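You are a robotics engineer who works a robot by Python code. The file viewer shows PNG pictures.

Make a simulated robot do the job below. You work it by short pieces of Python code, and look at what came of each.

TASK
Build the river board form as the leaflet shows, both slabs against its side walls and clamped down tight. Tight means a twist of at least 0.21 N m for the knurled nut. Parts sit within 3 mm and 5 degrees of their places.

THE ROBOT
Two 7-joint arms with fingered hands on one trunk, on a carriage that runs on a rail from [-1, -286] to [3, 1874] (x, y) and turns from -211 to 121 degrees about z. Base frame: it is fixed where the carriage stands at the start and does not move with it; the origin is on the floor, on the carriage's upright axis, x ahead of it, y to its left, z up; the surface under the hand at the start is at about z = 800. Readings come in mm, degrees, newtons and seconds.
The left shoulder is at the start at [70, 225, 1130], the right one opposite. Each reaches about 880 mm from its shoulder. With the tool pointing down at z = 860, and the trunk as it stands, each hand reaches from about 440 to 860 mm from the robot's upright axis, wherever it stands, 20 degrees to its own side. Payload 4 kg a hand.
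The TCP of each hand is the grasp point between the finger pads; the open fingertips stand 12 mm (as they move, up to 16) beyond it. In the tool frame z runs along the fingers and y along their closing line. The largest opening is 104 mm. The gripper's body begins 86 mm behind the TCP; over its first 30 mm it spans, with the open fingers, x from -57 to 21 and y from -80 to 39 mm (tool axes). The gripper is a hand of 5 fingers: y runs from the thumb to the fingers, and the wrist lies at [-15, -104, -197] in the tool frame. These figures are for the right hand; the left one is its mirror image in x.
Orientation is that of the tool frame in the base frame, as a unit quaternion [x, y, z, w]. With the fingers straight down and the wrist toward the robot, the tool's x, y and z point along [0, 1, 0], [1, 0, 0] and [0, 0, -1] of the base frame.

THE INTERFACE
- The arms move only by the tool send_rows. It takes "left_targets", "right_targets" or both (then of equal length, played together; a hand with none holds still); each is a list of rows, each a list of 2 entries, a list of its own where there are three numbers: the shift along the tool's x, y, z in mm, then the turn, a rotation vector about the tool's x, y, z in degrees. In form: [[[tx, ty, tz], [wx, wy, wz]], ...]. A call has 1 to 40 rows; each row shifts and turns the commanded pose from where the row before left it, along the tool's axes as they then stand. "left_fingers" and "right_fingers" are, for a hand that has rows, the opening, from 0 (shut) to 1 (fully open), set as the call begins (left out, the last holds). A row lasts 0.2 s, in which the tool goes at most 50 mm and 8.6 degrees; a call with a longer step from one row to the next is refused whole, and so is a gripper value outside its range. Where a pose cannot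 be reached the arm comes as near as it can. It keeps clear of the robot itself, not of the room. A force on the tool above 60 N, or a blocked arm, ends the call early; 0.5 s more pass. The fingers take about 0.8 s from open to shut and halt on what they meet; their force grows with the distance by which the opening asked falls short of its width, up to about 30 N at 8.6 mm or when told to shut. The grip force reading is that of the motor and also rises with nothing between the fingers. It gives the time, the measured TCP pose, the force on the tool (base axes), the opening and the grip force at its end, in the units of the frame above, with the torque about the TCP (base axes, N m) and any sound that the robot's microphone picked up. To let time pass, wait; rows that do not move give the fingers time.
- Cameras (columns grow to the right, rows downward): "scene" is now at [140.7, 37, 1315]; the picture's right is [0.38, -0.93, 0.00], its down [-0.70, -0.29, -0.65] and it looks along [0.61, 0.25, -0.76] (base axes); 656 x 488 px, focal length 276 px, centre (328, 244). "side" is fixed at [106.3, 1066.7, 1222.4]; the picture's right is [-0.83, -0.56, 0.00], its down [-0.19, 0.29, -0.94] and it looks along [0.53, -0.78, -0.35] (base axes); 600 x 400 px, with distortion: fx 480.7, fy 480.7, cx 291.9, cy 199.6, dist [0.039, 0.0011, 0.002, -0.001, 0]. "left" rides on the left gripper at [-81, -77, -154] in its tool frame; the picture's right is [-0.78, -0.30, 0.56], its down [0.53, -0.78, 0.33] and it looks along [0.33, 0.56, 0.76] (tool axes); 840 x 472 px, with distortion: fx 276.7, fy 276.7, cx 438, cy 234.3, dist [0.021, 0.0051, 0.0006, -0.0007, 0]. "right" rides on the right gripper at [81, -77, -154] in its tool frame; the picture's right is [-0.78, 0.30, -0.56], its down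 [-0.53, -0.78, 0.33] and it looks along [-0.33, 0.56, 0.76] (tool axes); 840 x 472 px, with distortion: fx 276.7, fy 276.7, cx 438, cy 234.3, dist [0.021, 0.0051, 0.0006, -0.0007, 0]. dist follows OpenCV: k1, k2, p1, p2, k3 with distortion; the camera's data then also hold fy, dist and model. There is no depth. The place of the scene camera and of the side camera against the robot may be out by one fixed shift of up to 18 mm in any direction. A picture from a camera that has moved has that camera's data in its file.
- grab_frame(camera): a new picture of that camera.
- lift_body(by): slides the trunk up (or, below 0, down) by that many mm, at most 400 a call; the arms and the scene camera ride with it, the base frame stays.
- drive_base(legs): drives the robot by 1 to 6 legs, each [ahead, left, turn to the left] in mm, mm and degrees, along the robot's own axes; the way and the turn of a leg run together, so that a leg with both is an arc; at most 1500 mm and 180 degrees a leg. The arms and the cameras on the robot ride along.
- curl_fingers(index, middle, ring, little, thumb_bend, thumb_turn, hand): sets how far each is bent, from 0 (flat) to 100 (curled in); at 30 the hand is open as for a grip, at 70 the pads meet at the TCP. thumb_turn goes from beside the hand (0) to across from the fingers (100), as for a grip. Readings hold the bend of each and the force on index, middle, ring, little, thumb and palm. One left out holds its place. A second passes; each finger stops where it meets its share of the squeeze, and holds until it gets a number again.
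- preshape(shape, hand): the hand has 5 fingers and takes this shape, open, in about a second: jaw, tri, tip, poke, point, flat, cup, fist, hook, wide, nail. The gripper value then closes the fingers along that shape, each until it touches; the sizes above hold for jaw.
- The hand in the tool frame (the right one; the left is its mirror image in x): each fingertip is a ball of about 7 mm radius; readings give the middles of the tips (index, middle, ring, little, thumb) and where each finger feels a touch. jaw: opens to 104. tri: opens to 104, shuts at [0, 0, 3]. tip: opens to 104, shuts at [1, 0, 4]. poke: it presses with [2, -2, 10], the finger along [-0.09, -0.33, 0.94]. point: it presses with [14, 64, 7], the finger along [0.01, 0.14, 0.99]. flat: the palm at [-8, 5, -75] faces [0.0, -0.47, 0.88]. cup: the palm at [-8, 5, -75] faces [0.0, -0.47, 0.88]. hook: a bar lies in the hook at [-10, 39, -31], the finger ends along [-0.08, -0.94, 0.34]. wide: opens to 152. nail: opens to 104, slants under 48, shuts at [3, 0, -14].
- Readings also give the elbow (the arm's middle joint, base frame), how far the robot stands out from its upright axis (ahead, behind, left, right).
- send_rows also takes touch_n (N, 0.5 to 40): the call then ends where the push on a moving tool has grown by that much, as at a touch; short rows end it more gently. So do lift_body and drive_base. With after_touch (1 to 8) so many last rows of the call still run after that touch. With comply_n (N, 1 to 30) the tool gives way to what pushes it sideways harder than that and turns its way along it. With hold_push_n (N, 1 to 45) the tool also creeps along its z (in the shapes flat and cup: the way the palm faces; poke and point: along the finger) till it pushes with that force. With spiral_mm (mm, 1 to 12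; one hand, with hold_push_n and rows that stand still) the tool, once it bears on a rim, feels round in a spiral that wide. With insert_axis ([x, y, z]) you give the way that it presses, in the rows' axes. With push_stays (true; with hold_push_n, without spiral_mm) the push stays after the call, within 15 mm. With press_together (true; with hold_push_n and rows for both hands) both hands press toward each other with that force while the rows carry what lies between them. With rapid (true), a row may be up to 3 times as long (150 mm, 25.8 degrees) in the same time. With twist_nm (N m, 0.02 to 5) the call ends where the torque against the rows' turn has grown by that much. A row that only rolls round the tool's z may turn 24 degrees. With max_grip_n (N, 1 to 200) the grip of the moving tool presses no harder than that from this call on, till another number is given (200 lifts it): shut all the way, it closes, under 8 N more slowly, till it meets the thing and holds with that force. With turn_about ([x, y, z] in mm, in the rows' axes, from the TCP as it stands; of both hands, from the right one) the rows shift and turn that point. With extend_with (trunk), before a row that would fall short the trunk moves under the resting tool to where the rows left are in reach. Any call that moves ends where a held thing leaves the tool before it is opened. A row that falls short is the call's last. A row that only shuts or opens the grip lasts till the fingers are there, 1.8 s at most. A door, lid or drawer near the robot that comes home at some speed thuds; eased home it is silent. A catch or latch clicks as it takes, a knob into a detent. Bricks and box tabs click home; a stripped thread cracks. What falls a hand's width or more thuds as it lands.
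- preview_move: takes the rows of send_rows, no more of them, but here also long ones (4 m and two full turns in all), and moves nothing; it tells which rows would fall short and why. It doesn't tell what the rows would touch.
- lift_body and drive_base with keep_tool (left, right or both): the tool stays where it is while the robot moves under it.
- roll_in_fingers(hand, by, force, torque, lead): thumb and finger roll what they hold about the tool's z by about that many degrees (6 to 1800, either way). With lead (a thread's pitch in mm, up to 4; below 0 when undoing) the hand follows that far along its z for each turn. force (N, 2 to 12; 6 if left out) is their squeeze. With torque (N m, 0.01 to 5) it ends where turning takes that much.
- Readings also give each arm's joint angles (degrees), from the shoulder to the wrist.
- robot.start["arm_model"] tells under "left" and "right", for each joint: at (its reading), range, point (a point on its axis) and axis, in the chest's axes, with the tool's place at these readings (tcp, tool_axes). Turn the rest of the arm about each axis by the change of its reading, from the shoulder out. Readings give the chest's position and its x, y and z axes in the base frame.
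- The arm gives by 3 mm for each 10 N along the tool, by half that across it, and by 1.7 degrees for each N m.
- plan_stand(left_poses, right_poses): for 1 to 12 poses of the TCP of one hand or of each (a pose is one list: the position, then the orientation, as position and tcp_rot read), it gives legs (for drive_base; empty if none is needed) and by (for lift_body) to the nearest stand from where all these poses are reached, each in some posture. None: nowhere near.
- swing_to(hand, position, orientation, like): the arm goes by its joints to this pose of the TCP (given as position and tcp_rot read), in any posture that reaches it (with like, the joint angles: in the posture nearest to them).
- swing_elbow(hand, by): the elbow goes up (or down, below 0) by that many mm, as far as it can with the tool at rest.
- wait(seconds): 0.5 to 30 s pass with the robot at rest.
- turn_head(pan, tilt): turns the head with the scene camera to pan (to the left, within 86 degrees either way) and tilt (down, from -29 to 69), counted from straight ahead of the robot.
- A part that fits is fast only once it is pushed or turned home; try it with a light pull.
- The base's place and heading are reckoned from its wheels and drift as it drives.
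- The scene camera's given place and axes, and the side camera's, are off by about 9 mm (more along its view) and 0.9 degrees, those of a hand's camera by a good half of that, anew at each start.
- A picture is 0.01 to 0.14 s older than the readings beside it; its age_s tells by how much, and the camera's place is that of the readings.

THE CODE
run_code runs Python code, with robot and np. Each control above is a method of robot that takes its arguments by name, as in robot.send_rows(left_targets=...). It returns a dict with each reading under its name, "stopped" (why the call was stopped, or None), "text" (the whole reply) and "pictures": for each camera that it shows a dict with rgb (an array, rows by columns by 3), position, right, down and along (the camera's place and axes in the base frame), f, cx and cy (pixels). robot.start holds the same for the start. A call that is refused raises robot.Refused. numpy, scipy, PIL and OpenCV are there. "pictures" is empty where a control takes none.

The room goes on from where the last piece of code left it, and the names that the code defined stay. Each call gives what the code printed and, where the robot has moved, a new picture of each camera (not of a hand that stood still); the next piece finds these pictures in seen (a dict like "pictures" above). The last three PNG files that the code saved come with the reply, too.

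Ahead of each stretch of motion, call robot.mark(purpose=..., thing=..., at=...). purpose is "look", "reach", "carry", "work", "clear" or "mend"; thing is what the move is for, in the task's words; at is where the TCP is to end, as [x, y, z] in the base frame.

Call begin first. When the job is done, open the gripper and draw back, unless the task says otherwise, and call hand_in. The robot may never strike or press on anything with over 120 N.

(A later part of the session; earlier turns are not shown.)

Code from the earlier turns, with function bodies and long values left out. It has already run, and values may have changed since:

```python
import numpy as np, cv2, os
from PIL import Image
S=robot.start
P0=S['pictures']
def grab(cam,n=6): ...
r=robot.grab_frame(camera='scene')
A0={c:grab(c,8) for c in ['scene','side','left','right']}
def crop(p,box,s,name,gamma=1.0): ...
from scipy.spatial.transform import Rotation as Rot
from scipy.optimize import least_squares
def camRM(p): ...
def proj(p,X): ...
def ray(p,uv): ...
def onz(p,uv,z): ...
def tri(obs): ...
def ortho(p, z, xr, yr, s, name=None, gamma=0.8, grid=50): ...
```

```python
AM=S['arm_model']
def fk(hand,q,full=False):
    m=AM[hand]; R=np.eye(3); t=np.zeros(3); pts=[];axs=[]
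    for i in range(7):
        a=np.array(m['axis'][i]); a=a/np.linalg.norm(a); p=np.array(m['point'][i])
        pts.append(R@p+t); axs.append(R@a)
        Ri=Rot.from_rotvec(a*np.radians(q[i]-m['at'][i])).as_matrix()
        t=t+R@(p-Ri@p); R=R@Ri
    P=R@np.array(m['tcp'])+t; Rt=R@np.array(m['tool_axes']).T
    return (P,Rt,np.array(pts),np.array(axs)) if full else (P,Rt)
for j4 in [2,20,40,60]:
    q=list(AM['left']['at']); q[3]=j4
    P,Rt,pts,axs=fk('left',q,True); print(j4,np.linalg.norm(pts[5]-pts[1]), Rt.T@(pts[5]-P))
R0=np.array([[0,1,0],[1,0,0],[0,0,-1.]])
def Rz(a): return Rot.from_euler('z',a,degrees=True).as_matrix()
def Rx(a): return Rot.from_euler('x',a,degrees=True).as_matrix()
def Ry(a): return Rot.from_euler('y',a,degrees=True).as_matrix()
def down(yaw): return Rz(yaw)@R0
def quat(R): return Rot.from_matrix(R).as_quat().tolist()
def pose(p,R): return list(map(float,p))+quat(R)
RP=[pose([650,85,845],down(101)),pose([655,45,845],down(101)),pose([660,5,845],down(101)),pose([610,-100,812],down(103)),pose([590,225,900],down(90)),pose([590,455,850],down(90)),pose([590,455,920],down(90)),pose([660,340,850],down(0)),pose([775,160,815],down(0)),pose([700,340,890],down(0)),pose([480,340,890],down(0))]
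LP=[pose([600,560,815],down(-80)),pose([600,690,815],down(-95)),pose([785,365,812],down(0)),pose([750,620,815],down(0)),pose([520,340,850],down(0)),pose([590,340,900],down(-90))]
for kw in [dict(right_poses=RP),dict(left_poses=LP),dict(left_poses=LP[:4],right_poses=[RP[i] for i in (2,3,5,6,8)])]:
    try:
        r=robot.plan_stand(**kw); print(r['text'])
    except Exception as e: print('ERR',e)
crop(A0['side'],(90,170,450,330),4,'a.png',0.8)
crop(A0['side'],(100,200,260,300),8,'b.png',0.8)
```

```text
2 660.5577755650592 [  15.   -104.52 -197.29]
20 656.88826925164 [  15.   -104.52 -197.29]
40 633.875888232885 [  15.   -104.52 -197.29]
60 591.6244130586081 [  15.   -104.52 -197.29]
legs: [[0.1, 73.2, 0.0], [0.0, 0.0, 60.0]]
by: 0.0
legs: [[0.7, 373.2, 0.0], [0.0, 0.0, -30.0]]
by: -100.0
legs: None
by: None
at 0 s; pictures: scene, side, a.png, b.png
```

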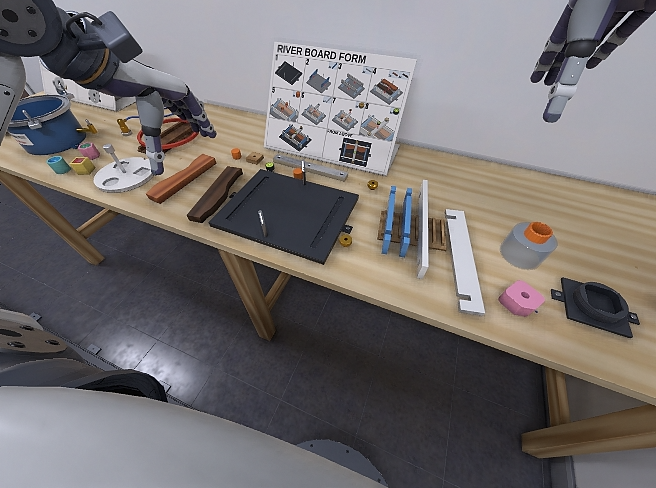

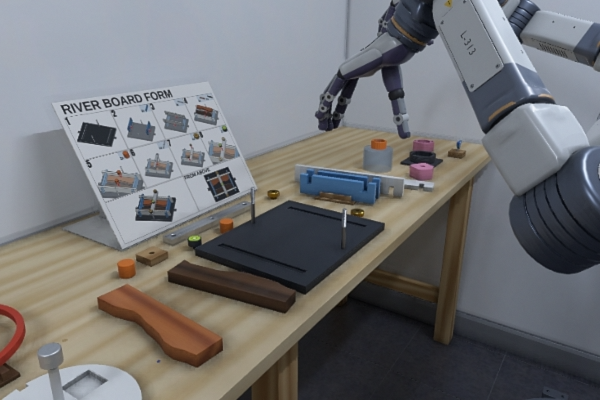

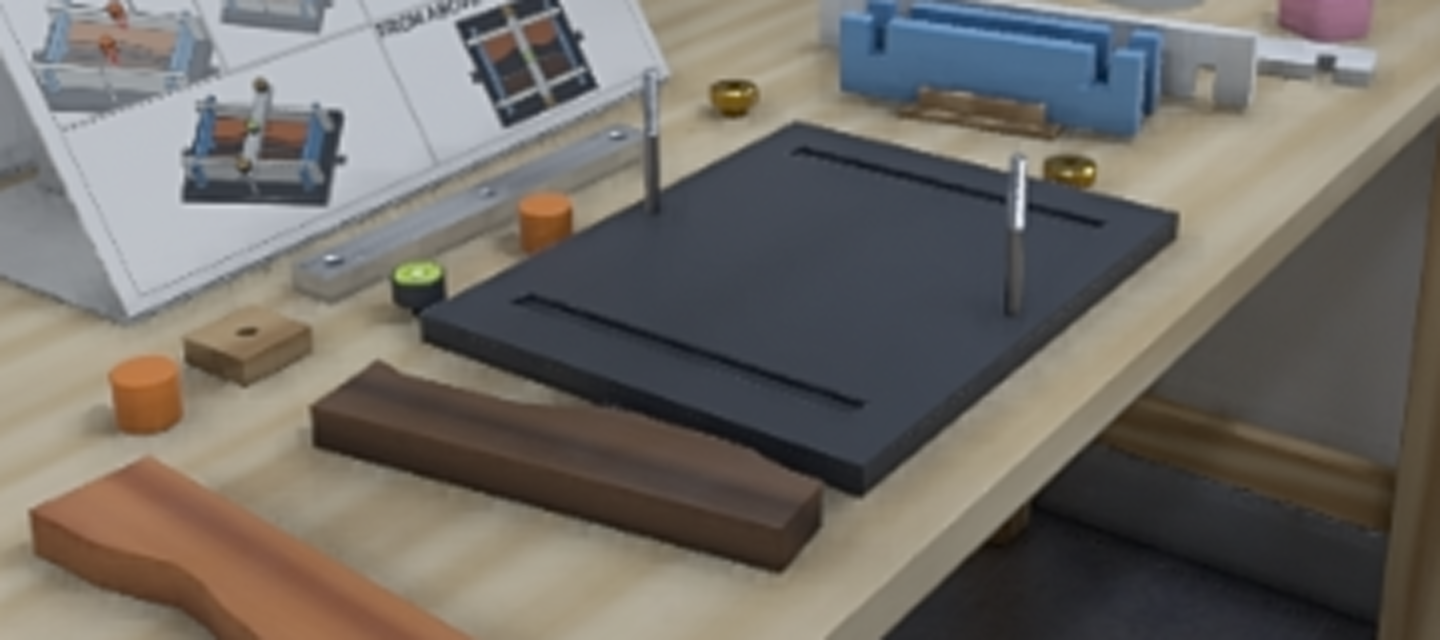

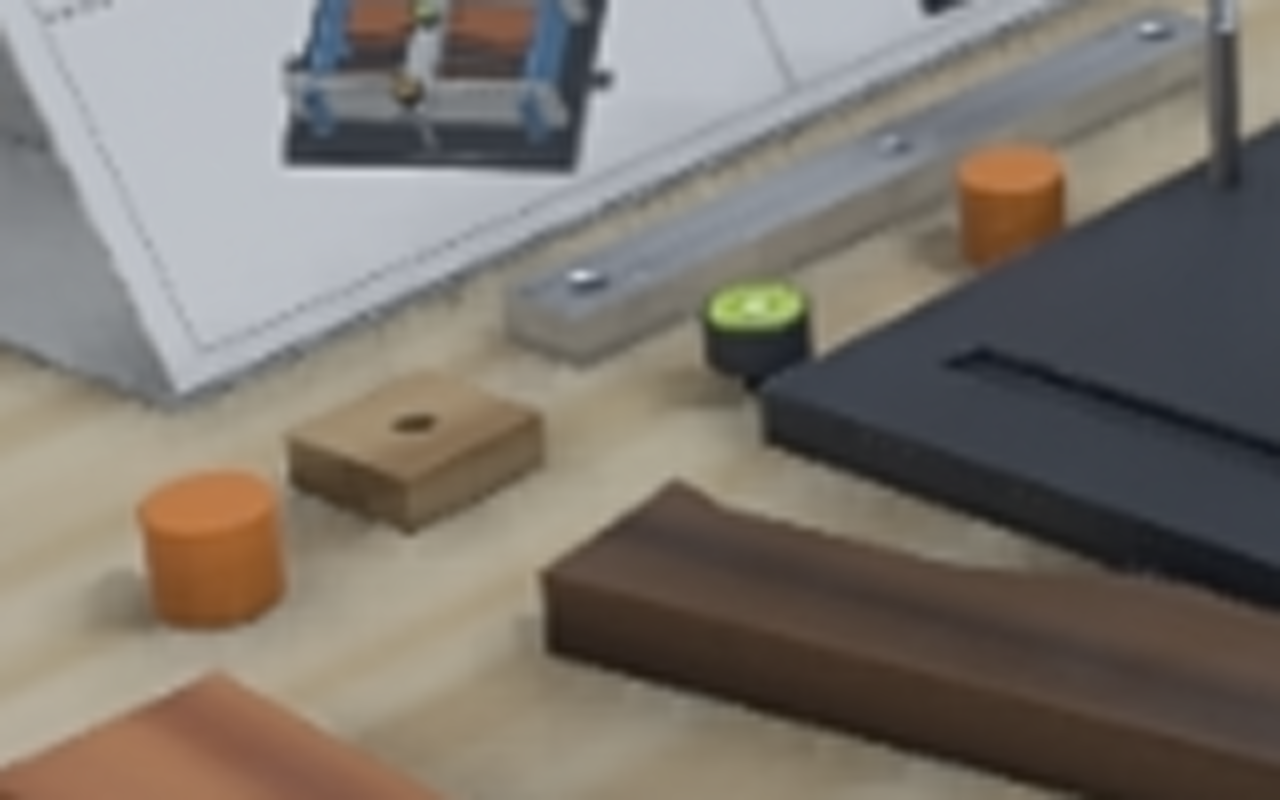

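```python
LAST=S
def cur(hand,r=None):
    r=r or LAST
    return np.array(r[hand+'_position'],float), Rot.from_quat(r[hand+'_tcp_rot']).as_matrix()
def rows_from(poses,p,R):
    rows=[]
    for p2,R2 in poses:
        t=R.T@(np.asarray(p2,float)-p); w=np.degrees(Rot.from_matrix(R.T@R2).as_rotvec())
        rows.append([[float(x) for x in t],[float(x) for x in w]]); p=np.asarray(p2,float); R=R2
    return rows
def pv(hand,poses,show=True):
    p,R=cur(hand); r=robot.preview_move(**{hand+'_targets':rows_from(poses,p,R)})
    if show: print(r['text'])
    return r
off=np.array([0,260,0])
for nm,p,y in [('b1',[650,85,845],101),('b2',[655,45,845],101),('w1',[660,5,845],101),('flat',[610,-100,812],103),('g1',[590,225,850],90),('g2',[590,455,850],90),('far',[660,340,850],0),('nut',[775,160,815],0),('studf',[700,340,890],0),('studn',[480,340,890],0)]:
    print('---',nm); p=np.array(p)-off
    pv('right',[(p+[0,0,100],down(y)),(p,down(y))])
for nm,p,y in [('dark',[600,560,815],-80),('red',[600,690,815],-95),('bar',[785,365,812],0),('sp2',[750,620,815],0),('near',[520,340,850],0),('barpl',[590,340,880],-90)]:
    print('---',nm); p=np.array(p)-off
    pv('left',[(p+[0,0,100],down(y)),(p,down(y))])
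```

```text
--- b1
right hand would fall short: row 1, 2 (row 1: joint 7 at its end (1 is at the shoulder); short by 145.0 mm and 55.0 degrees; another posture of the arm reaches the last pose; with extend_with the robot looks for a place from which the rows are in reach)
right fingertips at the last pose, as now bent (base frame): [[634.0, -120.0, 842.0], [651.0, -115.0, 841.0], [667.0, -112.0, 845.0], [682.0, -111.0, 864.0], [662.0, -233.0, 843.0]]
--- b2
right hand would fall short: row 1, 2 (row 1: joint 7 at its end (1 is at the shoulder); short by 160.0 mm and 57.0 degrees; another posture of the arm reaches the last pose; with extend_with the robot looks for a place from which the rows are in reach)
right fingertips at the last pose, as now bent (base frame): [[639.0, -160.0, 842.0], [656.0, -155.0, 841.0], [672.0, -152.0, 845.0], [687.0, -151.0, 864.0], [667.0, -273.0, 843.0]]
--- w1
right hand would fall short: row 1, 2 (row 1: joint 7 at its end (1 is at the shoulder); short by 178.0 mm and 58.0 degrees; another posture of the arm reaches the last pose; with extend_with the robot looks for a place from which the rows are in reach)
right fingertips at the last pose, as now bent (base frame): [[644.0, -200.0, 842.0], [661.0, -195.0, 841.0], [677.0, -192.0, 845.0], [692.0, -191.0, 864.0], [672.0, -313.0, 843.0]]
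--- flat
right hand would fall short: row 1, 2 (row 1: joint 7 at its end (1 is at the shoulder); short by 233.0 mm and 62.0 degrees; another posture of the arm reaches the last pose; with extend_with the robot looks for a place from which the rows are in reach)
right fingertips at the last pose, as now bent (base frame): [[592.0, -305.0, 809.0], [608.0, -300.0, 808.0], [625.0, -297.0, 812.0], [640.0, -295.0, 831.0], [624.0, -418.0, 810.0]]
--- g1
right hand would fall short: row 1, 2 (row 1: joint 7 at its end (1 is at the shoulder); short by 90.0 mm and 37.0 degrees; another posture of the arm reaches the last pose; with extend_with the robot looks for a place from which the rows are in reach)
right fingertips at the last pose, as now bent (base frame): [[585.0, 23.0, 847.0], [602.0, 24.0, 846.0], [619.0, 24.0, 850.0], [634.0, 22.0, 869.0], [591.0, -94.0, 848.0]]
--- g2
right hand would fall short: row 1, 2 (row 1: joint 7 at its end (1 is at the shoulder); short by 111.0 mm and 29.0 degrees; another posture of the arm reaches the last pose; with extend_with the robot looks for a place from which the rows are in reach)
right fingertips at the last pose, as now bent (base frame): [[585.0, 253.0, 847.0], [602.0, 254.0, 846.0], [619.0, 254.0, 850.0], [634.0, 252.0, 869.0], [591.0, 136.0, 848.0]]
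--- far
every row is in reach
right fingertips at the last pose, as now bent (base frame): [[719.0, 86.0, 847.0], [720.0, 69.0, 846.0], [720.0, 52.0, 850.0], [718.0, 37.0, 869.0], [602.0, 80.0, 848.0]]
--- nut
every row is in reach
right fingertips at the last pose, as now bent (base frame): [[834.0, -94.0, 812.0], [835.0, -111.0, 811.0], [835.0, -128.0, 815.0], [833.0, -143.0, 834.0], [717.0, -100.0, 813.0]]
--- studf
every row is in reach
right fingertips at the last pose, as now bent (base frame): [[759.0, 86.0, 887.0], [760.0, 69.0, 886.0], [760.0, 52.0, 890.0], [758.0, 37.0, 909.0], [642.0, 80.0, 888.0]]
--- studn
every row is in reach
right fingertips at the last pose, as now bent (base frame): [[539.0, 86.0, 887.0], [540.0, 69.0, 886.0], [540.0, 52.0, 890.0], [538.0, 37.0, 909.0], [422.0, 80.0, 888.0]]
--- dark
every row is in reach
left fingertips at the last pose, as now bent (base frame): [[605.0, 241.0, 812.0], [622.0, 243.0, 811.0], [639.0, 245.0, 815.0], [653.0, 251.0, 834.0], [591.0, 358.0, 813.0]]
--- red
every row is in reach
left fingertips at the last pose, as now bent (base frame): [[590.0, 372.0, 812.0], [607.0, 370.0, 811.0], [624.0, 367.0, 815.0], [639.0, 369.0, 834.0], [606.0, 488.0, 813.0]]
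--- bar
every row is in reach
left fingertips at the last pose, as now bent (base frame): [[844.0, 99.0, 809.0], [845.0, 116.0, 808.0], [846.0, 133.0, 812.0], [843.0, 148.0, 831.0], [727.0, 105.0, 810.0]]
--- sp2
every row is in reach
left fingertips at the last pose, as now bent (base frame): [[809.0, 354.0, 812.0], [810.0, 371.0, 811.0], [811.0, 388.0, 815.0], [808.0, 403.0, 834.0], [692.0, 360.0, 813.0]]
--- near
every row is in reach
left fingertips at the last pose, as now bent (base frame): [[579.0, 73.0, 847.0], [580.0, 90.0, 846.0], [581.0, 107.0, 850.0], [578.0, 122.0, 869.0], [462.0, 79.0, 848.0]]
--- barpl
every row is in reach
left fingertips at the last pose, as now bent (base frame): [[585.0, 21.0, 877.0], [602.0, 20.0, 876.0], [619.0, 19.0, 880.0], [634.0, 22.0, 899.0], [591.0, 138.0, 878.0]]
at 0 s; pictures: scene, side
```

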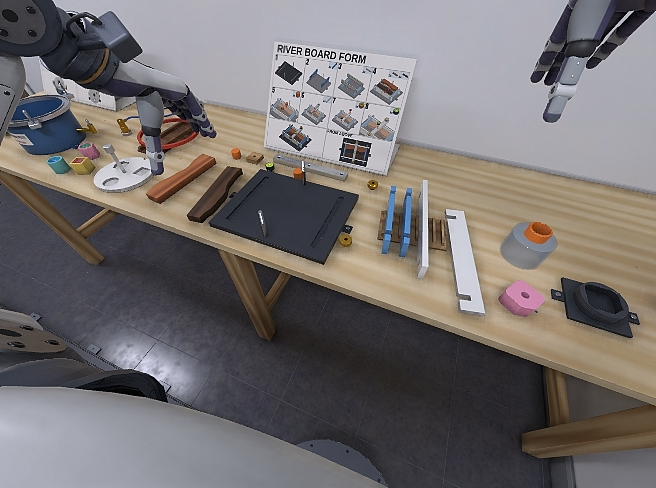

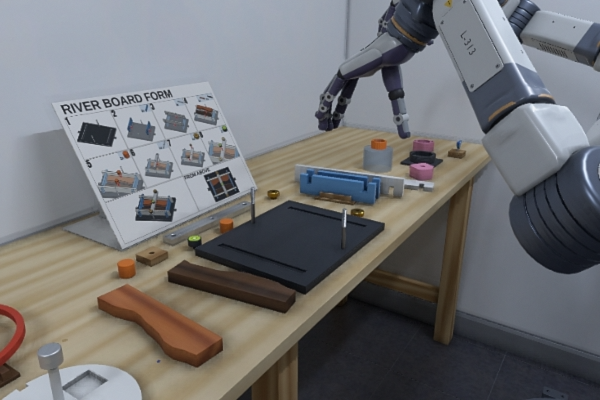

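```python
def ik(hand,p,R,q0,w=0.02,chest=np.array([0,0,1130.]),Rc=np.eye(3)):
    rg=np.array(AM[hand]['range']); pc=Rc.T@(np.array(p,float)-chest); Rr=Rc.T@R
    mid=rg.mean(1); half=(rg[:,1]-rg[:,0])/2
    def f(q):
        P,Rt=fk(hand,q)
        return np.r_[P-pc,5*np.degrees(Rot.from_matrix(Rr.T@Rt).as_rotvec()),w*(q-q0),1.5*((q-mid)/half)**3]
    s=least_squares(f,np.clip(q0,rg[:,0]+1,rg[:,1]-1),bounds=(rg[:,0],rg[:,1]))
    e=f(s.x); P,Rt,pts,axs=fk(hand,s.x,True)
    return s.x,np.linalg.norm(e[:3]),np.linalg.norm(e[3:6])/5,Rc@pts[3]+chest
qn=np.array([50,60,0,90,70,-60,30.])
for y0 in [230,260]:
  ch=np.array([0,y0,1130.])
  print('stand',y0)
  for nm,p,y in [('b1up',[650,85,950],101),('b1',[650,85,845],101),('b2',[655,45,845],101),('w1',[660,5,845],101),('flat',[610,-100,812],103),('g1',[590,225,850],90),('g2',[590,455,850],90),('far',[660,340,850],0),('nut',[775,160,815],0),('nut',[775,160,815],30),('studf',[700,340,890],0),('studn',[480,340,890],0),('studn',[480,340,890],60)]:
    q,e,ea,el=ik('right',p,down(y),qn,chest=ch); print(nm,q.round(0),round(e,1),round(ea,1),el.round(0))
  for nm,p,y in [('dark',[600,560,815],-80),('red',[600,690,815],-95),('bar',[785,365,812],0),('sp2',[750,620,815],0),('near',[520,340,850],0),('barpl',[590,340,880],-90)]:
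    q,e,ea,el=ik('left',p,down(y),qn,chest=ch); print('L',nm,q.round(0),round(e,1),round(ea,1),el.round(0))
```

```text
stand 230
b1up [  74.   19.  -43.   50.   87. -102.  -73.] 0.0 0.0 [ 388.  -92. 1054.]
b1 [ 65.  17. -41.  47.  82. -95. -81.] 0.0 0.0 [ 374.  -84. 1004.]
b2 [ 66.  19. -40.  43.  81. -97. -86.] 0.0 0.0 [ 373.  -95. 1011.]
w1 [ 68.  20. -38.  37.  80. -99. -92.] 0.0 0.0 [ 375. -102. 1022.]
flat [  60.   34.  -38.   45.   85. -102.  -99.] 0.0 0.0 [ 329. -174.  999.]
g1 [ 59.  15. -50.  73.  78. -81. -47.] 0.0 0.0 [360. -71. 968.]
g2 [ 70. -19. -54.  35.  71. -70. -48.] 0.1 0.0 [ 370.  133. 1031.]
far [ 65.  -7. -64.  62.  23. -81.  58.] 0.0 0.0 [379.  62. 998.]
nut [ 65.   3. -51.  44.  27. -63.  33.] 0.0 0.0 [ 385.    0. 1000.]
nut [ 67.   4. -44.  36.  48. -57. -11.] 0.0 0.0 [ 388.   -6. 1008.]
studf [ 73. -10. -63.  49.  28. -77.  53.] 0.0 0.0 [ 389.   84. 1041.]
studn [  67.    1.  -77.  103.   31. -106.   84.] 0.0 0.0 [ 386.   16. 1003.]
studn [ 60.  12. -64. 103.  52. -78.  18.] 0.0 0.0 [367. -47. 971.]
L dark [ 49.  41. -31.  65.  86. -89. -73.] 0.0 0.0 [279. 672. 971.]
L red [  70.   35.  -27.   16.   69. -105. -118.] 0.2 0.0 [ 344.  640. 1050.]
L bar [ 64.   9. -47.  44.  29. -61.  27.] 0.0 0.0 [381. 493. 996.]
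L sp2 [ 58.  33. -35.  50.  45. -60.   2.] 0.0 0.0 [326. 629. 987.]
L near [ 46.  33. -54. 119.  26. -96.  60.] 0.0 0.0 [289. 627. 934.]
L barpl [ 58.  27. -44.  78.  85. -88. -52.] 0.0 0.0 [341. 597. 980.]
stand 260
b1up [  74.   21.  -42.   49.   87. -103.  -76.] 0.0 0.0 [ 383.  -76. 1056.]
b1 [ 65.  20. -40.  46.  82. -97. -84.] 0.0 0.0 [ 370.  -67. 1006.]
b2 [ 66.  21. -39.  41.  81. -99. -89.] 0.0 0.0 [ 371.  -76. 1015.]
w1 [  69.   22.  -36.   33.   78. -101.  -96.] 0.0 0.0 [ 375.  -79. 1029.]
flat [  62.   34.  -37.   39.   83. -104. -105.] 0.0 0.0 [ 332. -145. 1008.]
g1 [ 58.  19. -48.  75.  79. -83. -49.] 0.0 0.0 [353. -61. 967.]
g2 [ 67. -13. -55.  44.  72. -72. -46.] 0.0 0.0 [ 376.  128. 1014.]
far [ 64.  -2. -63.  67.  23. -83.  57.] 0.0 0.0 [378.  65. 988.]
nut [ 64.   7. -49.  47.  28. -63.  31.] 0.0 0.0 [381.   9. 993.]
nut [ 66.   8. -43.  39.  49. -58. -13.] 0.0 0.0 [ 385.    4. 1003.]
studf [ 71.  -5. -61.  56.  27. -79.  52.] 0.0 0.0 [ 391.   85. 1029.]
studn [  66.    6.  -75.  107.   31. -107.   83.] 0.0 0.0 [383.  17. 997.]
studn [ 59.  16. -62. 107.  54. -78.  16.] 0.0 0.0 [359. -44. 967.]
L dark [ 48.  40. -33.  68.  86. -88. -69.] 0.0 0.0 [281. 696. 966.]
L red [  63.   38.  -32.   33.   81. -104. -107.] 0.0 0.0 [ 322.  686. 1019.]
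L bar [ 65.   6. -49.  42.  28. -61.  29.] 0.0 0.0 [ 384.  503. 1001.]
L sp2 [ 57.  32. -36.  54.  43. -61.   7.] 0.0 0.0 [327. 653. 982.]
L near [ 48.  29. -57. 117.  25. -98.  62.] 0.0 0.0 [305. 633. 933.]
L barpl [ 59.  24. -46.  78.  83. -86. -50.] 0.0 0.0 [349. 611. 980.]
at 0 s; pictures: none, as the robot has not moved
```

```python
VIEWS={}
def keep(tag,cams,n=6):
    for c in cams:
        p=grab(c,n); p['cam']=c; p['state']={k:v for k,v in LAST.items() if k not in('pictures','arm_model','text')}
        VIEWS[tag+'_'+c]=p
for c in A0:
    p=A0[c]; p['cam']=c; p['state']={k:v for k,v in S.items() if k not in('pictures','arm_model','text')}; VIEWS['0_'+c]=p
robot.mark(purpose='reach',thing='end wall',at=[650,85,950])
LAST=robot.drive_base(legs=[[0,255,0]]); print(LAST['text'])
LAST=robot.turn_head(pan=0,tilt=42); print(LAST['text'])
keep('1',['scene','left','right','side'],8)
```

```text
time_s: 2.5
left_position: [416.5, 648.8, 1061.2]
left_tcp_rot: [0.707, 0.707, 0.0, 0.0]
left_force: [0.0, -1.1, 0.5]
left_wrist_torque: [0.02, 0.0, 0.02]
left_width: 103.4
left_finger_force: 0.0
left_shape: jaw
left_bend: [30.0, 30.0, 30.0, 30.0, 30.0, 97.0]
left_finger forces: [0.0, 0.0, 0.1, 0.0, 0.0, 0.0]
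left_fingertips: [[-5.8, 58.0, 3.3], [10.5, 58.6, 3.2], [28.5, 60.4, 0.7], [43.2, 57.4, -19.1], [0.3, -59.0, 1.9]]
left_joint angles: [18.4, 72.0, 20.5, 126.8, 76.8, -101.0, 29.5]
left_elbow: [120.0, 803.9, 1041.6]
right_position: [551.9, 176.4, 1168.4]
right_tcp_rot: [0.707, 0.707, 0.0, 0.0]
right_force: [0.3, -0.7, -0.4]
right_wrist_torque: [0.01, 0.02, -0.02]
right_width: 103.6
right_finger_force: 0.0
right_shape: jaw
right_bend: [30.0, 30.0, 30.0, 30.0, 30.0, 97.0]
right_finger forces: [0.0, 0.0, 0.0, 0.0, 0.0, 0.0]
right_fingertips: [[6.8, 58.7, 2.8], [-11.0, 58.7, 3.9], [-27.7, 58.4, 0.1], [-42.4, 57.0, -19.7], [0.9, -58.9, 2.6]]
right_joint angles: [102.5, 26.0, -64.2, 97.6, -110.7, 106.3, -116.4]
right_elbow: [375.9, -105.7, 1206.3]
trunk travel left (down, up): [-625.0, 315.0]
robot x, y, heading: [0.9, 251.9, -0.2]
stands out: [628.0, 228.0, 1842.0, 758.0]
chest position: [0.4, 252.7, 1130.4]
chest axes: [[1.0, 0.0, -0.0001], [0.0, 1.0, 0.0006], [0.0001, -0.0006, 1.0]]
head pan, tilt: [22.2, 49.2]
time_s: 3.8
left_position: [416.7, 651.0, 1060.6]
left_tcp_rot: [0.707, 0.707, 0.0, 0.0]
left_force: [0.0, -0.4, 0.9]
left_wrist_torque: [0.02, -0.04, -0.01]
left_width: 103.4
left_finger_force: 0.0
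left_shape: jaw
left_bend: [30.0, 30.0, 30.0, 30.0, 30.0, 97.0]
left_finger forces: [0.0, 0.0, 0.0, 0.0, 0.0, 0.0]
left_fingertips: [[-5.8, 58.0, 3.3], [10.5, 58.6, 3.2], [28.5, 60.4, 0.7], [43.2, 57.4, -19.1], [0.3, -59.0, 1.9]]
left_joint angles: [18.4, 72.0, 20.5, 126.8, 76.8, -101.0, 29.5]
left_elbow: [120.0, 803.9, 1041.6]
right_position: [553.4, 178.9, 1167.1]
right_tcp_rot: [0.707, 0.707, 0.0, 0.0]
right_force: [-0.6, 0.1, 0.0]
right_wrist_torque: [0.04, -0.01, -0.02]
right_width: 103.6
right_finger_force: 0.0
right_shape: jaw
right_bend: [30.0, 30.0, 30.0, 30.0, 30.0, 97.0]
right_finger forces: [0.0, 0.0, 0.0, 0.0, 0.1, 0.1]
right_fingertips: [[6.8, 58.7, 2.8], [-11.0, 58.7, 3.9], [-27.7, 58.4, 0.1], [-42.4, 57.0, -19.7], [0.9, -58.9, 2.6]]
right_joint angles: [102.5, 26.0, -64.2, 97.6, -110.7, 106.3, -116.4]
right_elbow: [373.4, -104.9, 1205.2]
trunk travel left (down, up): [-625.0, 315.0]
robot x, y, heading: [0.9, 252.0, -0.2]
stands out: [628.0, 228.0, 1842.0, 759.0]
chest position: [0.3, 252.4, 1130.5]
chest axes: [[1.0, 0.0001, 0.0], [-0.0001, 1.0, 0.0], [0.0, 0.0, 1.0]]
head pan, tilt: [0.0, 41.9]
at 4 s; pictures: scene, right, left, side
```

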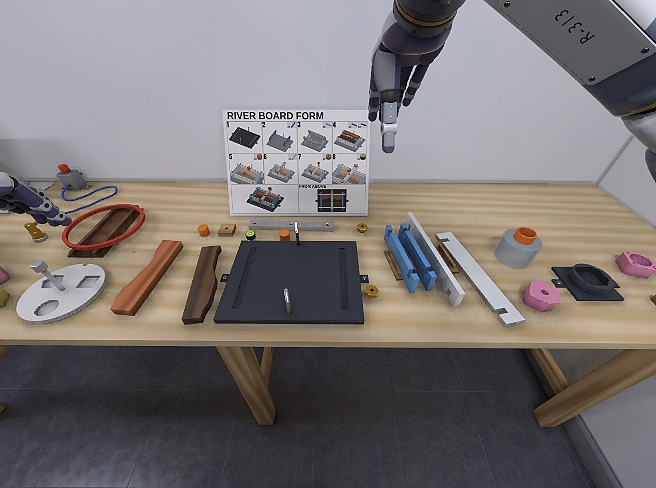

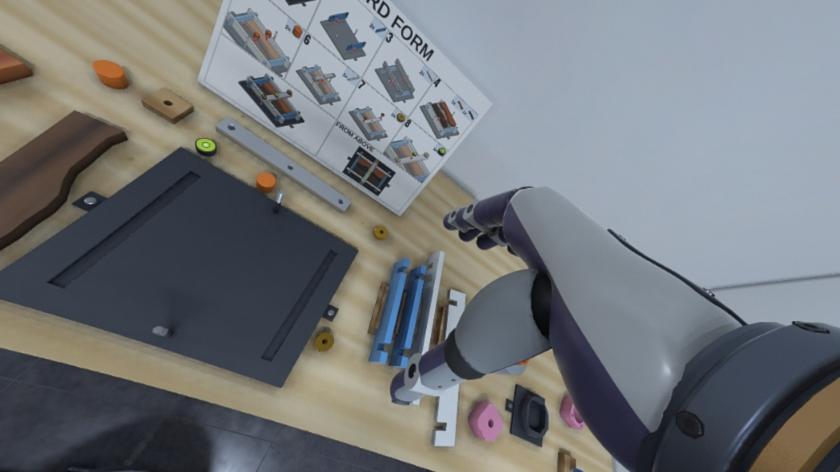

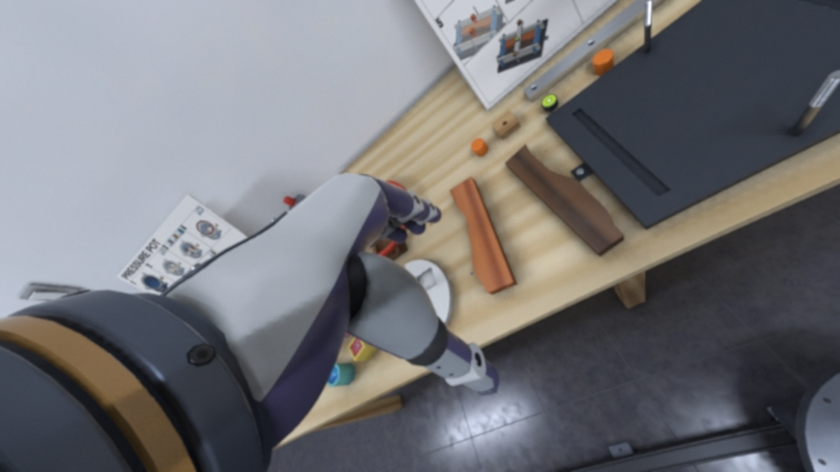

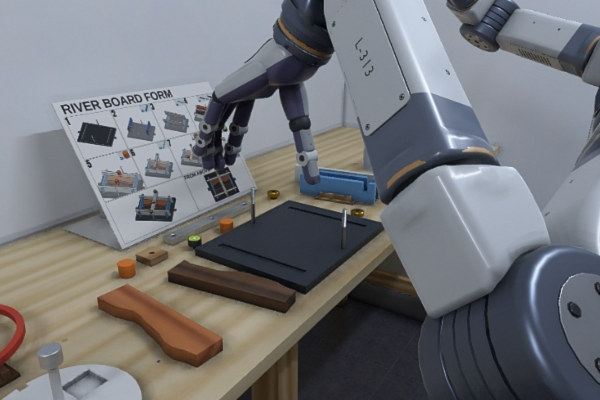

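```python
for k,p in VIEWS.items():
    c=p['cam']
    if c in('left','right'):
        P,R=cur(c,p['state']); print(k,R.T@(p['position']-P), (R.T@camRM(p).T).round(4).T.ravel())
    else: print(k,p['position'],camRM(p).round(4).ravel())
def zoom(p,box,s,name=None,gamma=0.8,tick=10,pts=None,gain=1.0):
    x0,y0,x1,y1=box; rgb=np.clip(p['rgb'].astype(np.float32)*gain,0,255)
    W,H=int((x1-x0)*s),int((y1-y0)*s)
    # output pixel (i,j) shows source coordinate x0+i/s, y0+j/s
    mx,my=np.meshgrid((x0+np.arange(W)/s).astype(np.float32),(y0+np.arange(H)/s).astype(np.float32))
    a=cv2.remap(255*(rgb/255)**gamma,mx,my,cv2.INTER_CUBIC); a=np.ascontiguousarray(np.clip(a,0,255).astype(np.uint8))
    if pts is not None:
        for u,v in pts: cv2.circle(a,(int(round((u-x0)*s*16)),int(round((v-y0)*s*16))),24,(255,0,0),-1,cv2.LINE_AA,4)
    if name: Image.fromarray(a).save(name)
    return a
def rectify(p,quad,W,H,name,gamma=1.0):
    # quad: TL,TR,BR,BL pixel corners; undistorts on the way
    n=[]
    for uv in quad:
        d=camRM(p)@ray(p,uv); n.append(d[:2]/d[2])
    Hm=cv2.getPerspectiveTransform(np.float32([[0,0],[W,0],[W,H],[0,H]]),np.float32(n))
    X,Y=np.meshgrid(np.arange(W),np.arange(H)); q=np.stack([X,Y,np.ones_like(X)],-1)@Hm.T; q=q/q[...,2:]
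    uv=proj(p,q@camRM(p)*100+p['position']).astype(np.float32)
    a=cv2.remap(p['rgb'].astype(np.float32),uv[...,0],uv[...,1],cv2.INTER_LANCZOS4)
    a=np.clip(255*(np.clip(a,0,255)/255)**gamma,0,255).astype(np.uint8)
    if name: Image.fromarray(a).save(name)
    return a
zoom(VIEWS['1_right'],(190,0,500,220),5,'a.png',1.0)
zoom(VIEWS['1_scene'],(215,100,380,225),8,'b.png',1.0)
```

```text
0_scene [ 140.7   37.  1315. ] [ 0.38 -0.93  0.   -0.7  -0.29 -0.65  0.61  0.25 -0.76]
0_side [ 106.3 1066.7 1222.4] [-0.83 -0.56  0.   -0.19  0.29 -0.94  0.53 -0.78 -0.35]
0_left [ -82.1  -74.4 -152.8] [-0.78 -0.3   0.56  0.54 -0.78  0.33  0.33  0.56  0.76]
0_right [  81.4  -75.7 -154.4] [-0.78  0.3  -0.56 -0.54 -0.78  0.33 -0.33  0.56  0.76]
1_scene [ 157.5  252.8 1327.9] [ 0.   -1.    0.   -0.67 -0.   -0.74  0.74  0.   -0.67]
1_left [ -81.4  -76.2 -153.5] [-0.78 -0.29  0.56  0.53 -0.78  0.33  0.33  0.56  0.76]
1_right [  80.4  -78.1 -155.3] [-0.78  0.3  -0.56 -0.54 -0.78  0.33 -0.33  0.56  0.76]
1_side [ 106.3 1066.7 1222.4] [-0.83 -0.56  0.   -0.19  0.29 -0.94  0.53 -0.78 -0.35]
at 4 s; pictures: a.png, b.png
```

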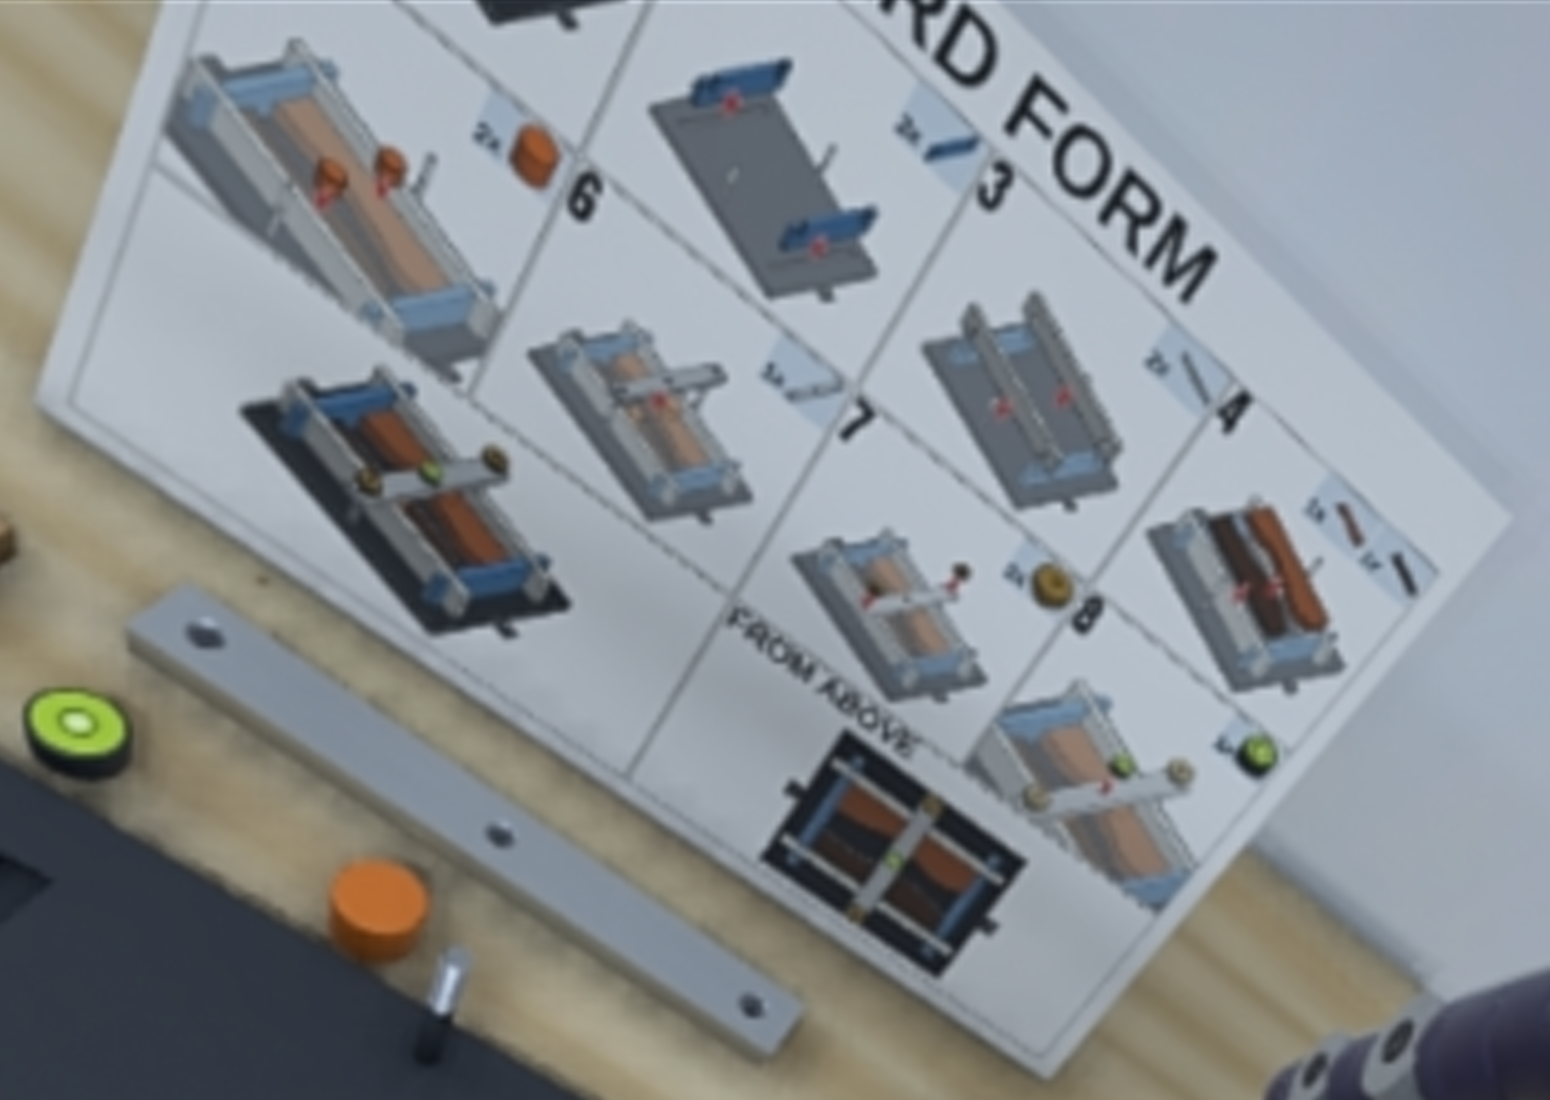

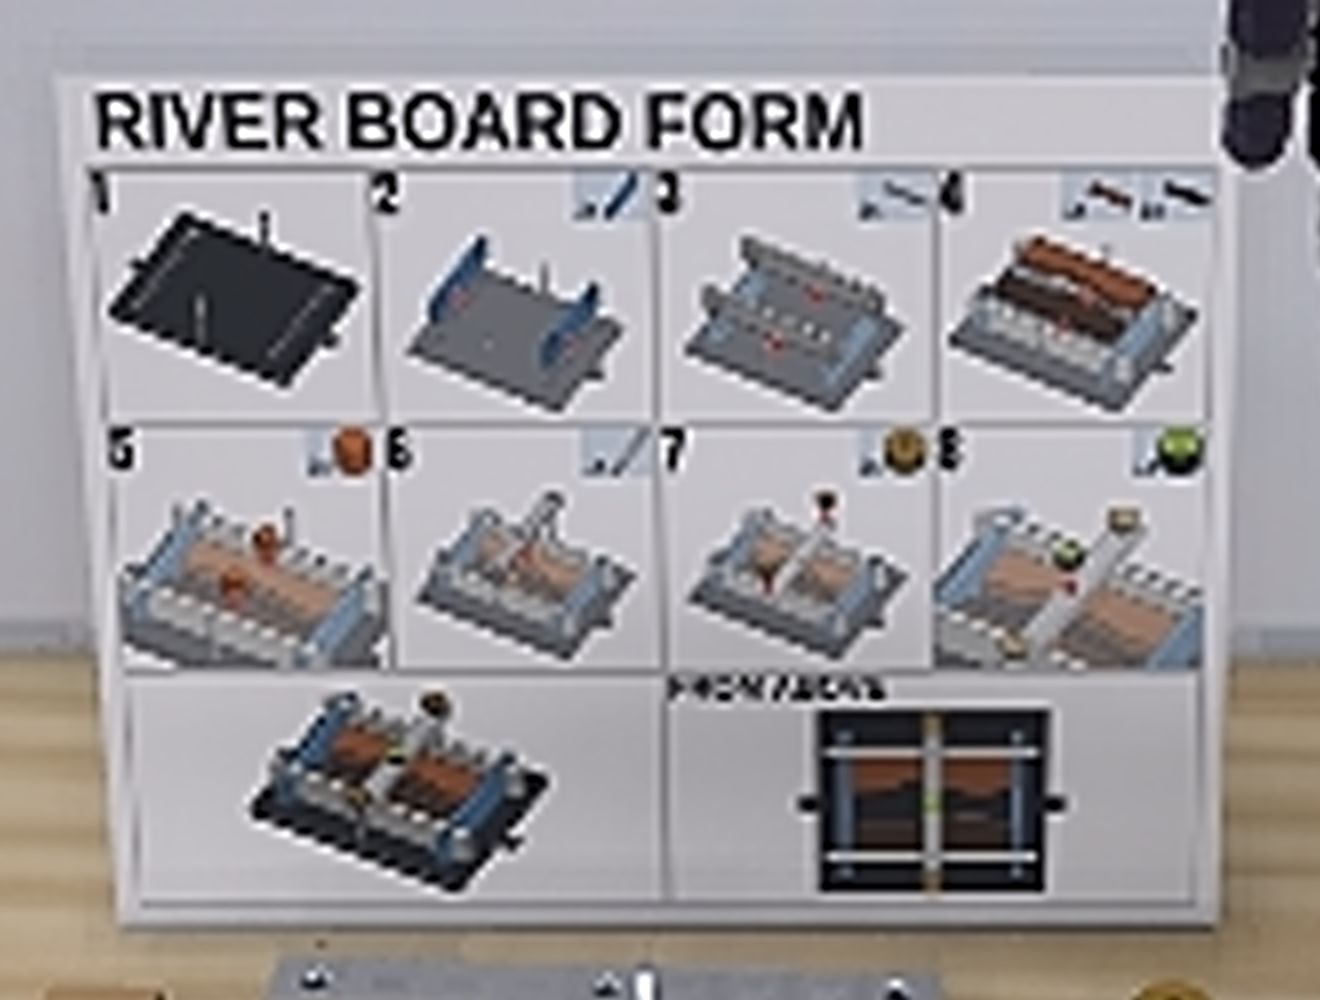

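```python
zoom(VIEWS['1_right'],(0,100,400,400),4,'a.png',0.7)
zoom(VIEWS['1_left'],(440,0,840,310),4,'b.png',0.7)
zoom(VIEWS['0_left'],(400,0,840,330),3.5,'c.png',0.7)
```

```text
at 4 s; pictures: a.png, b.png, c.png
```

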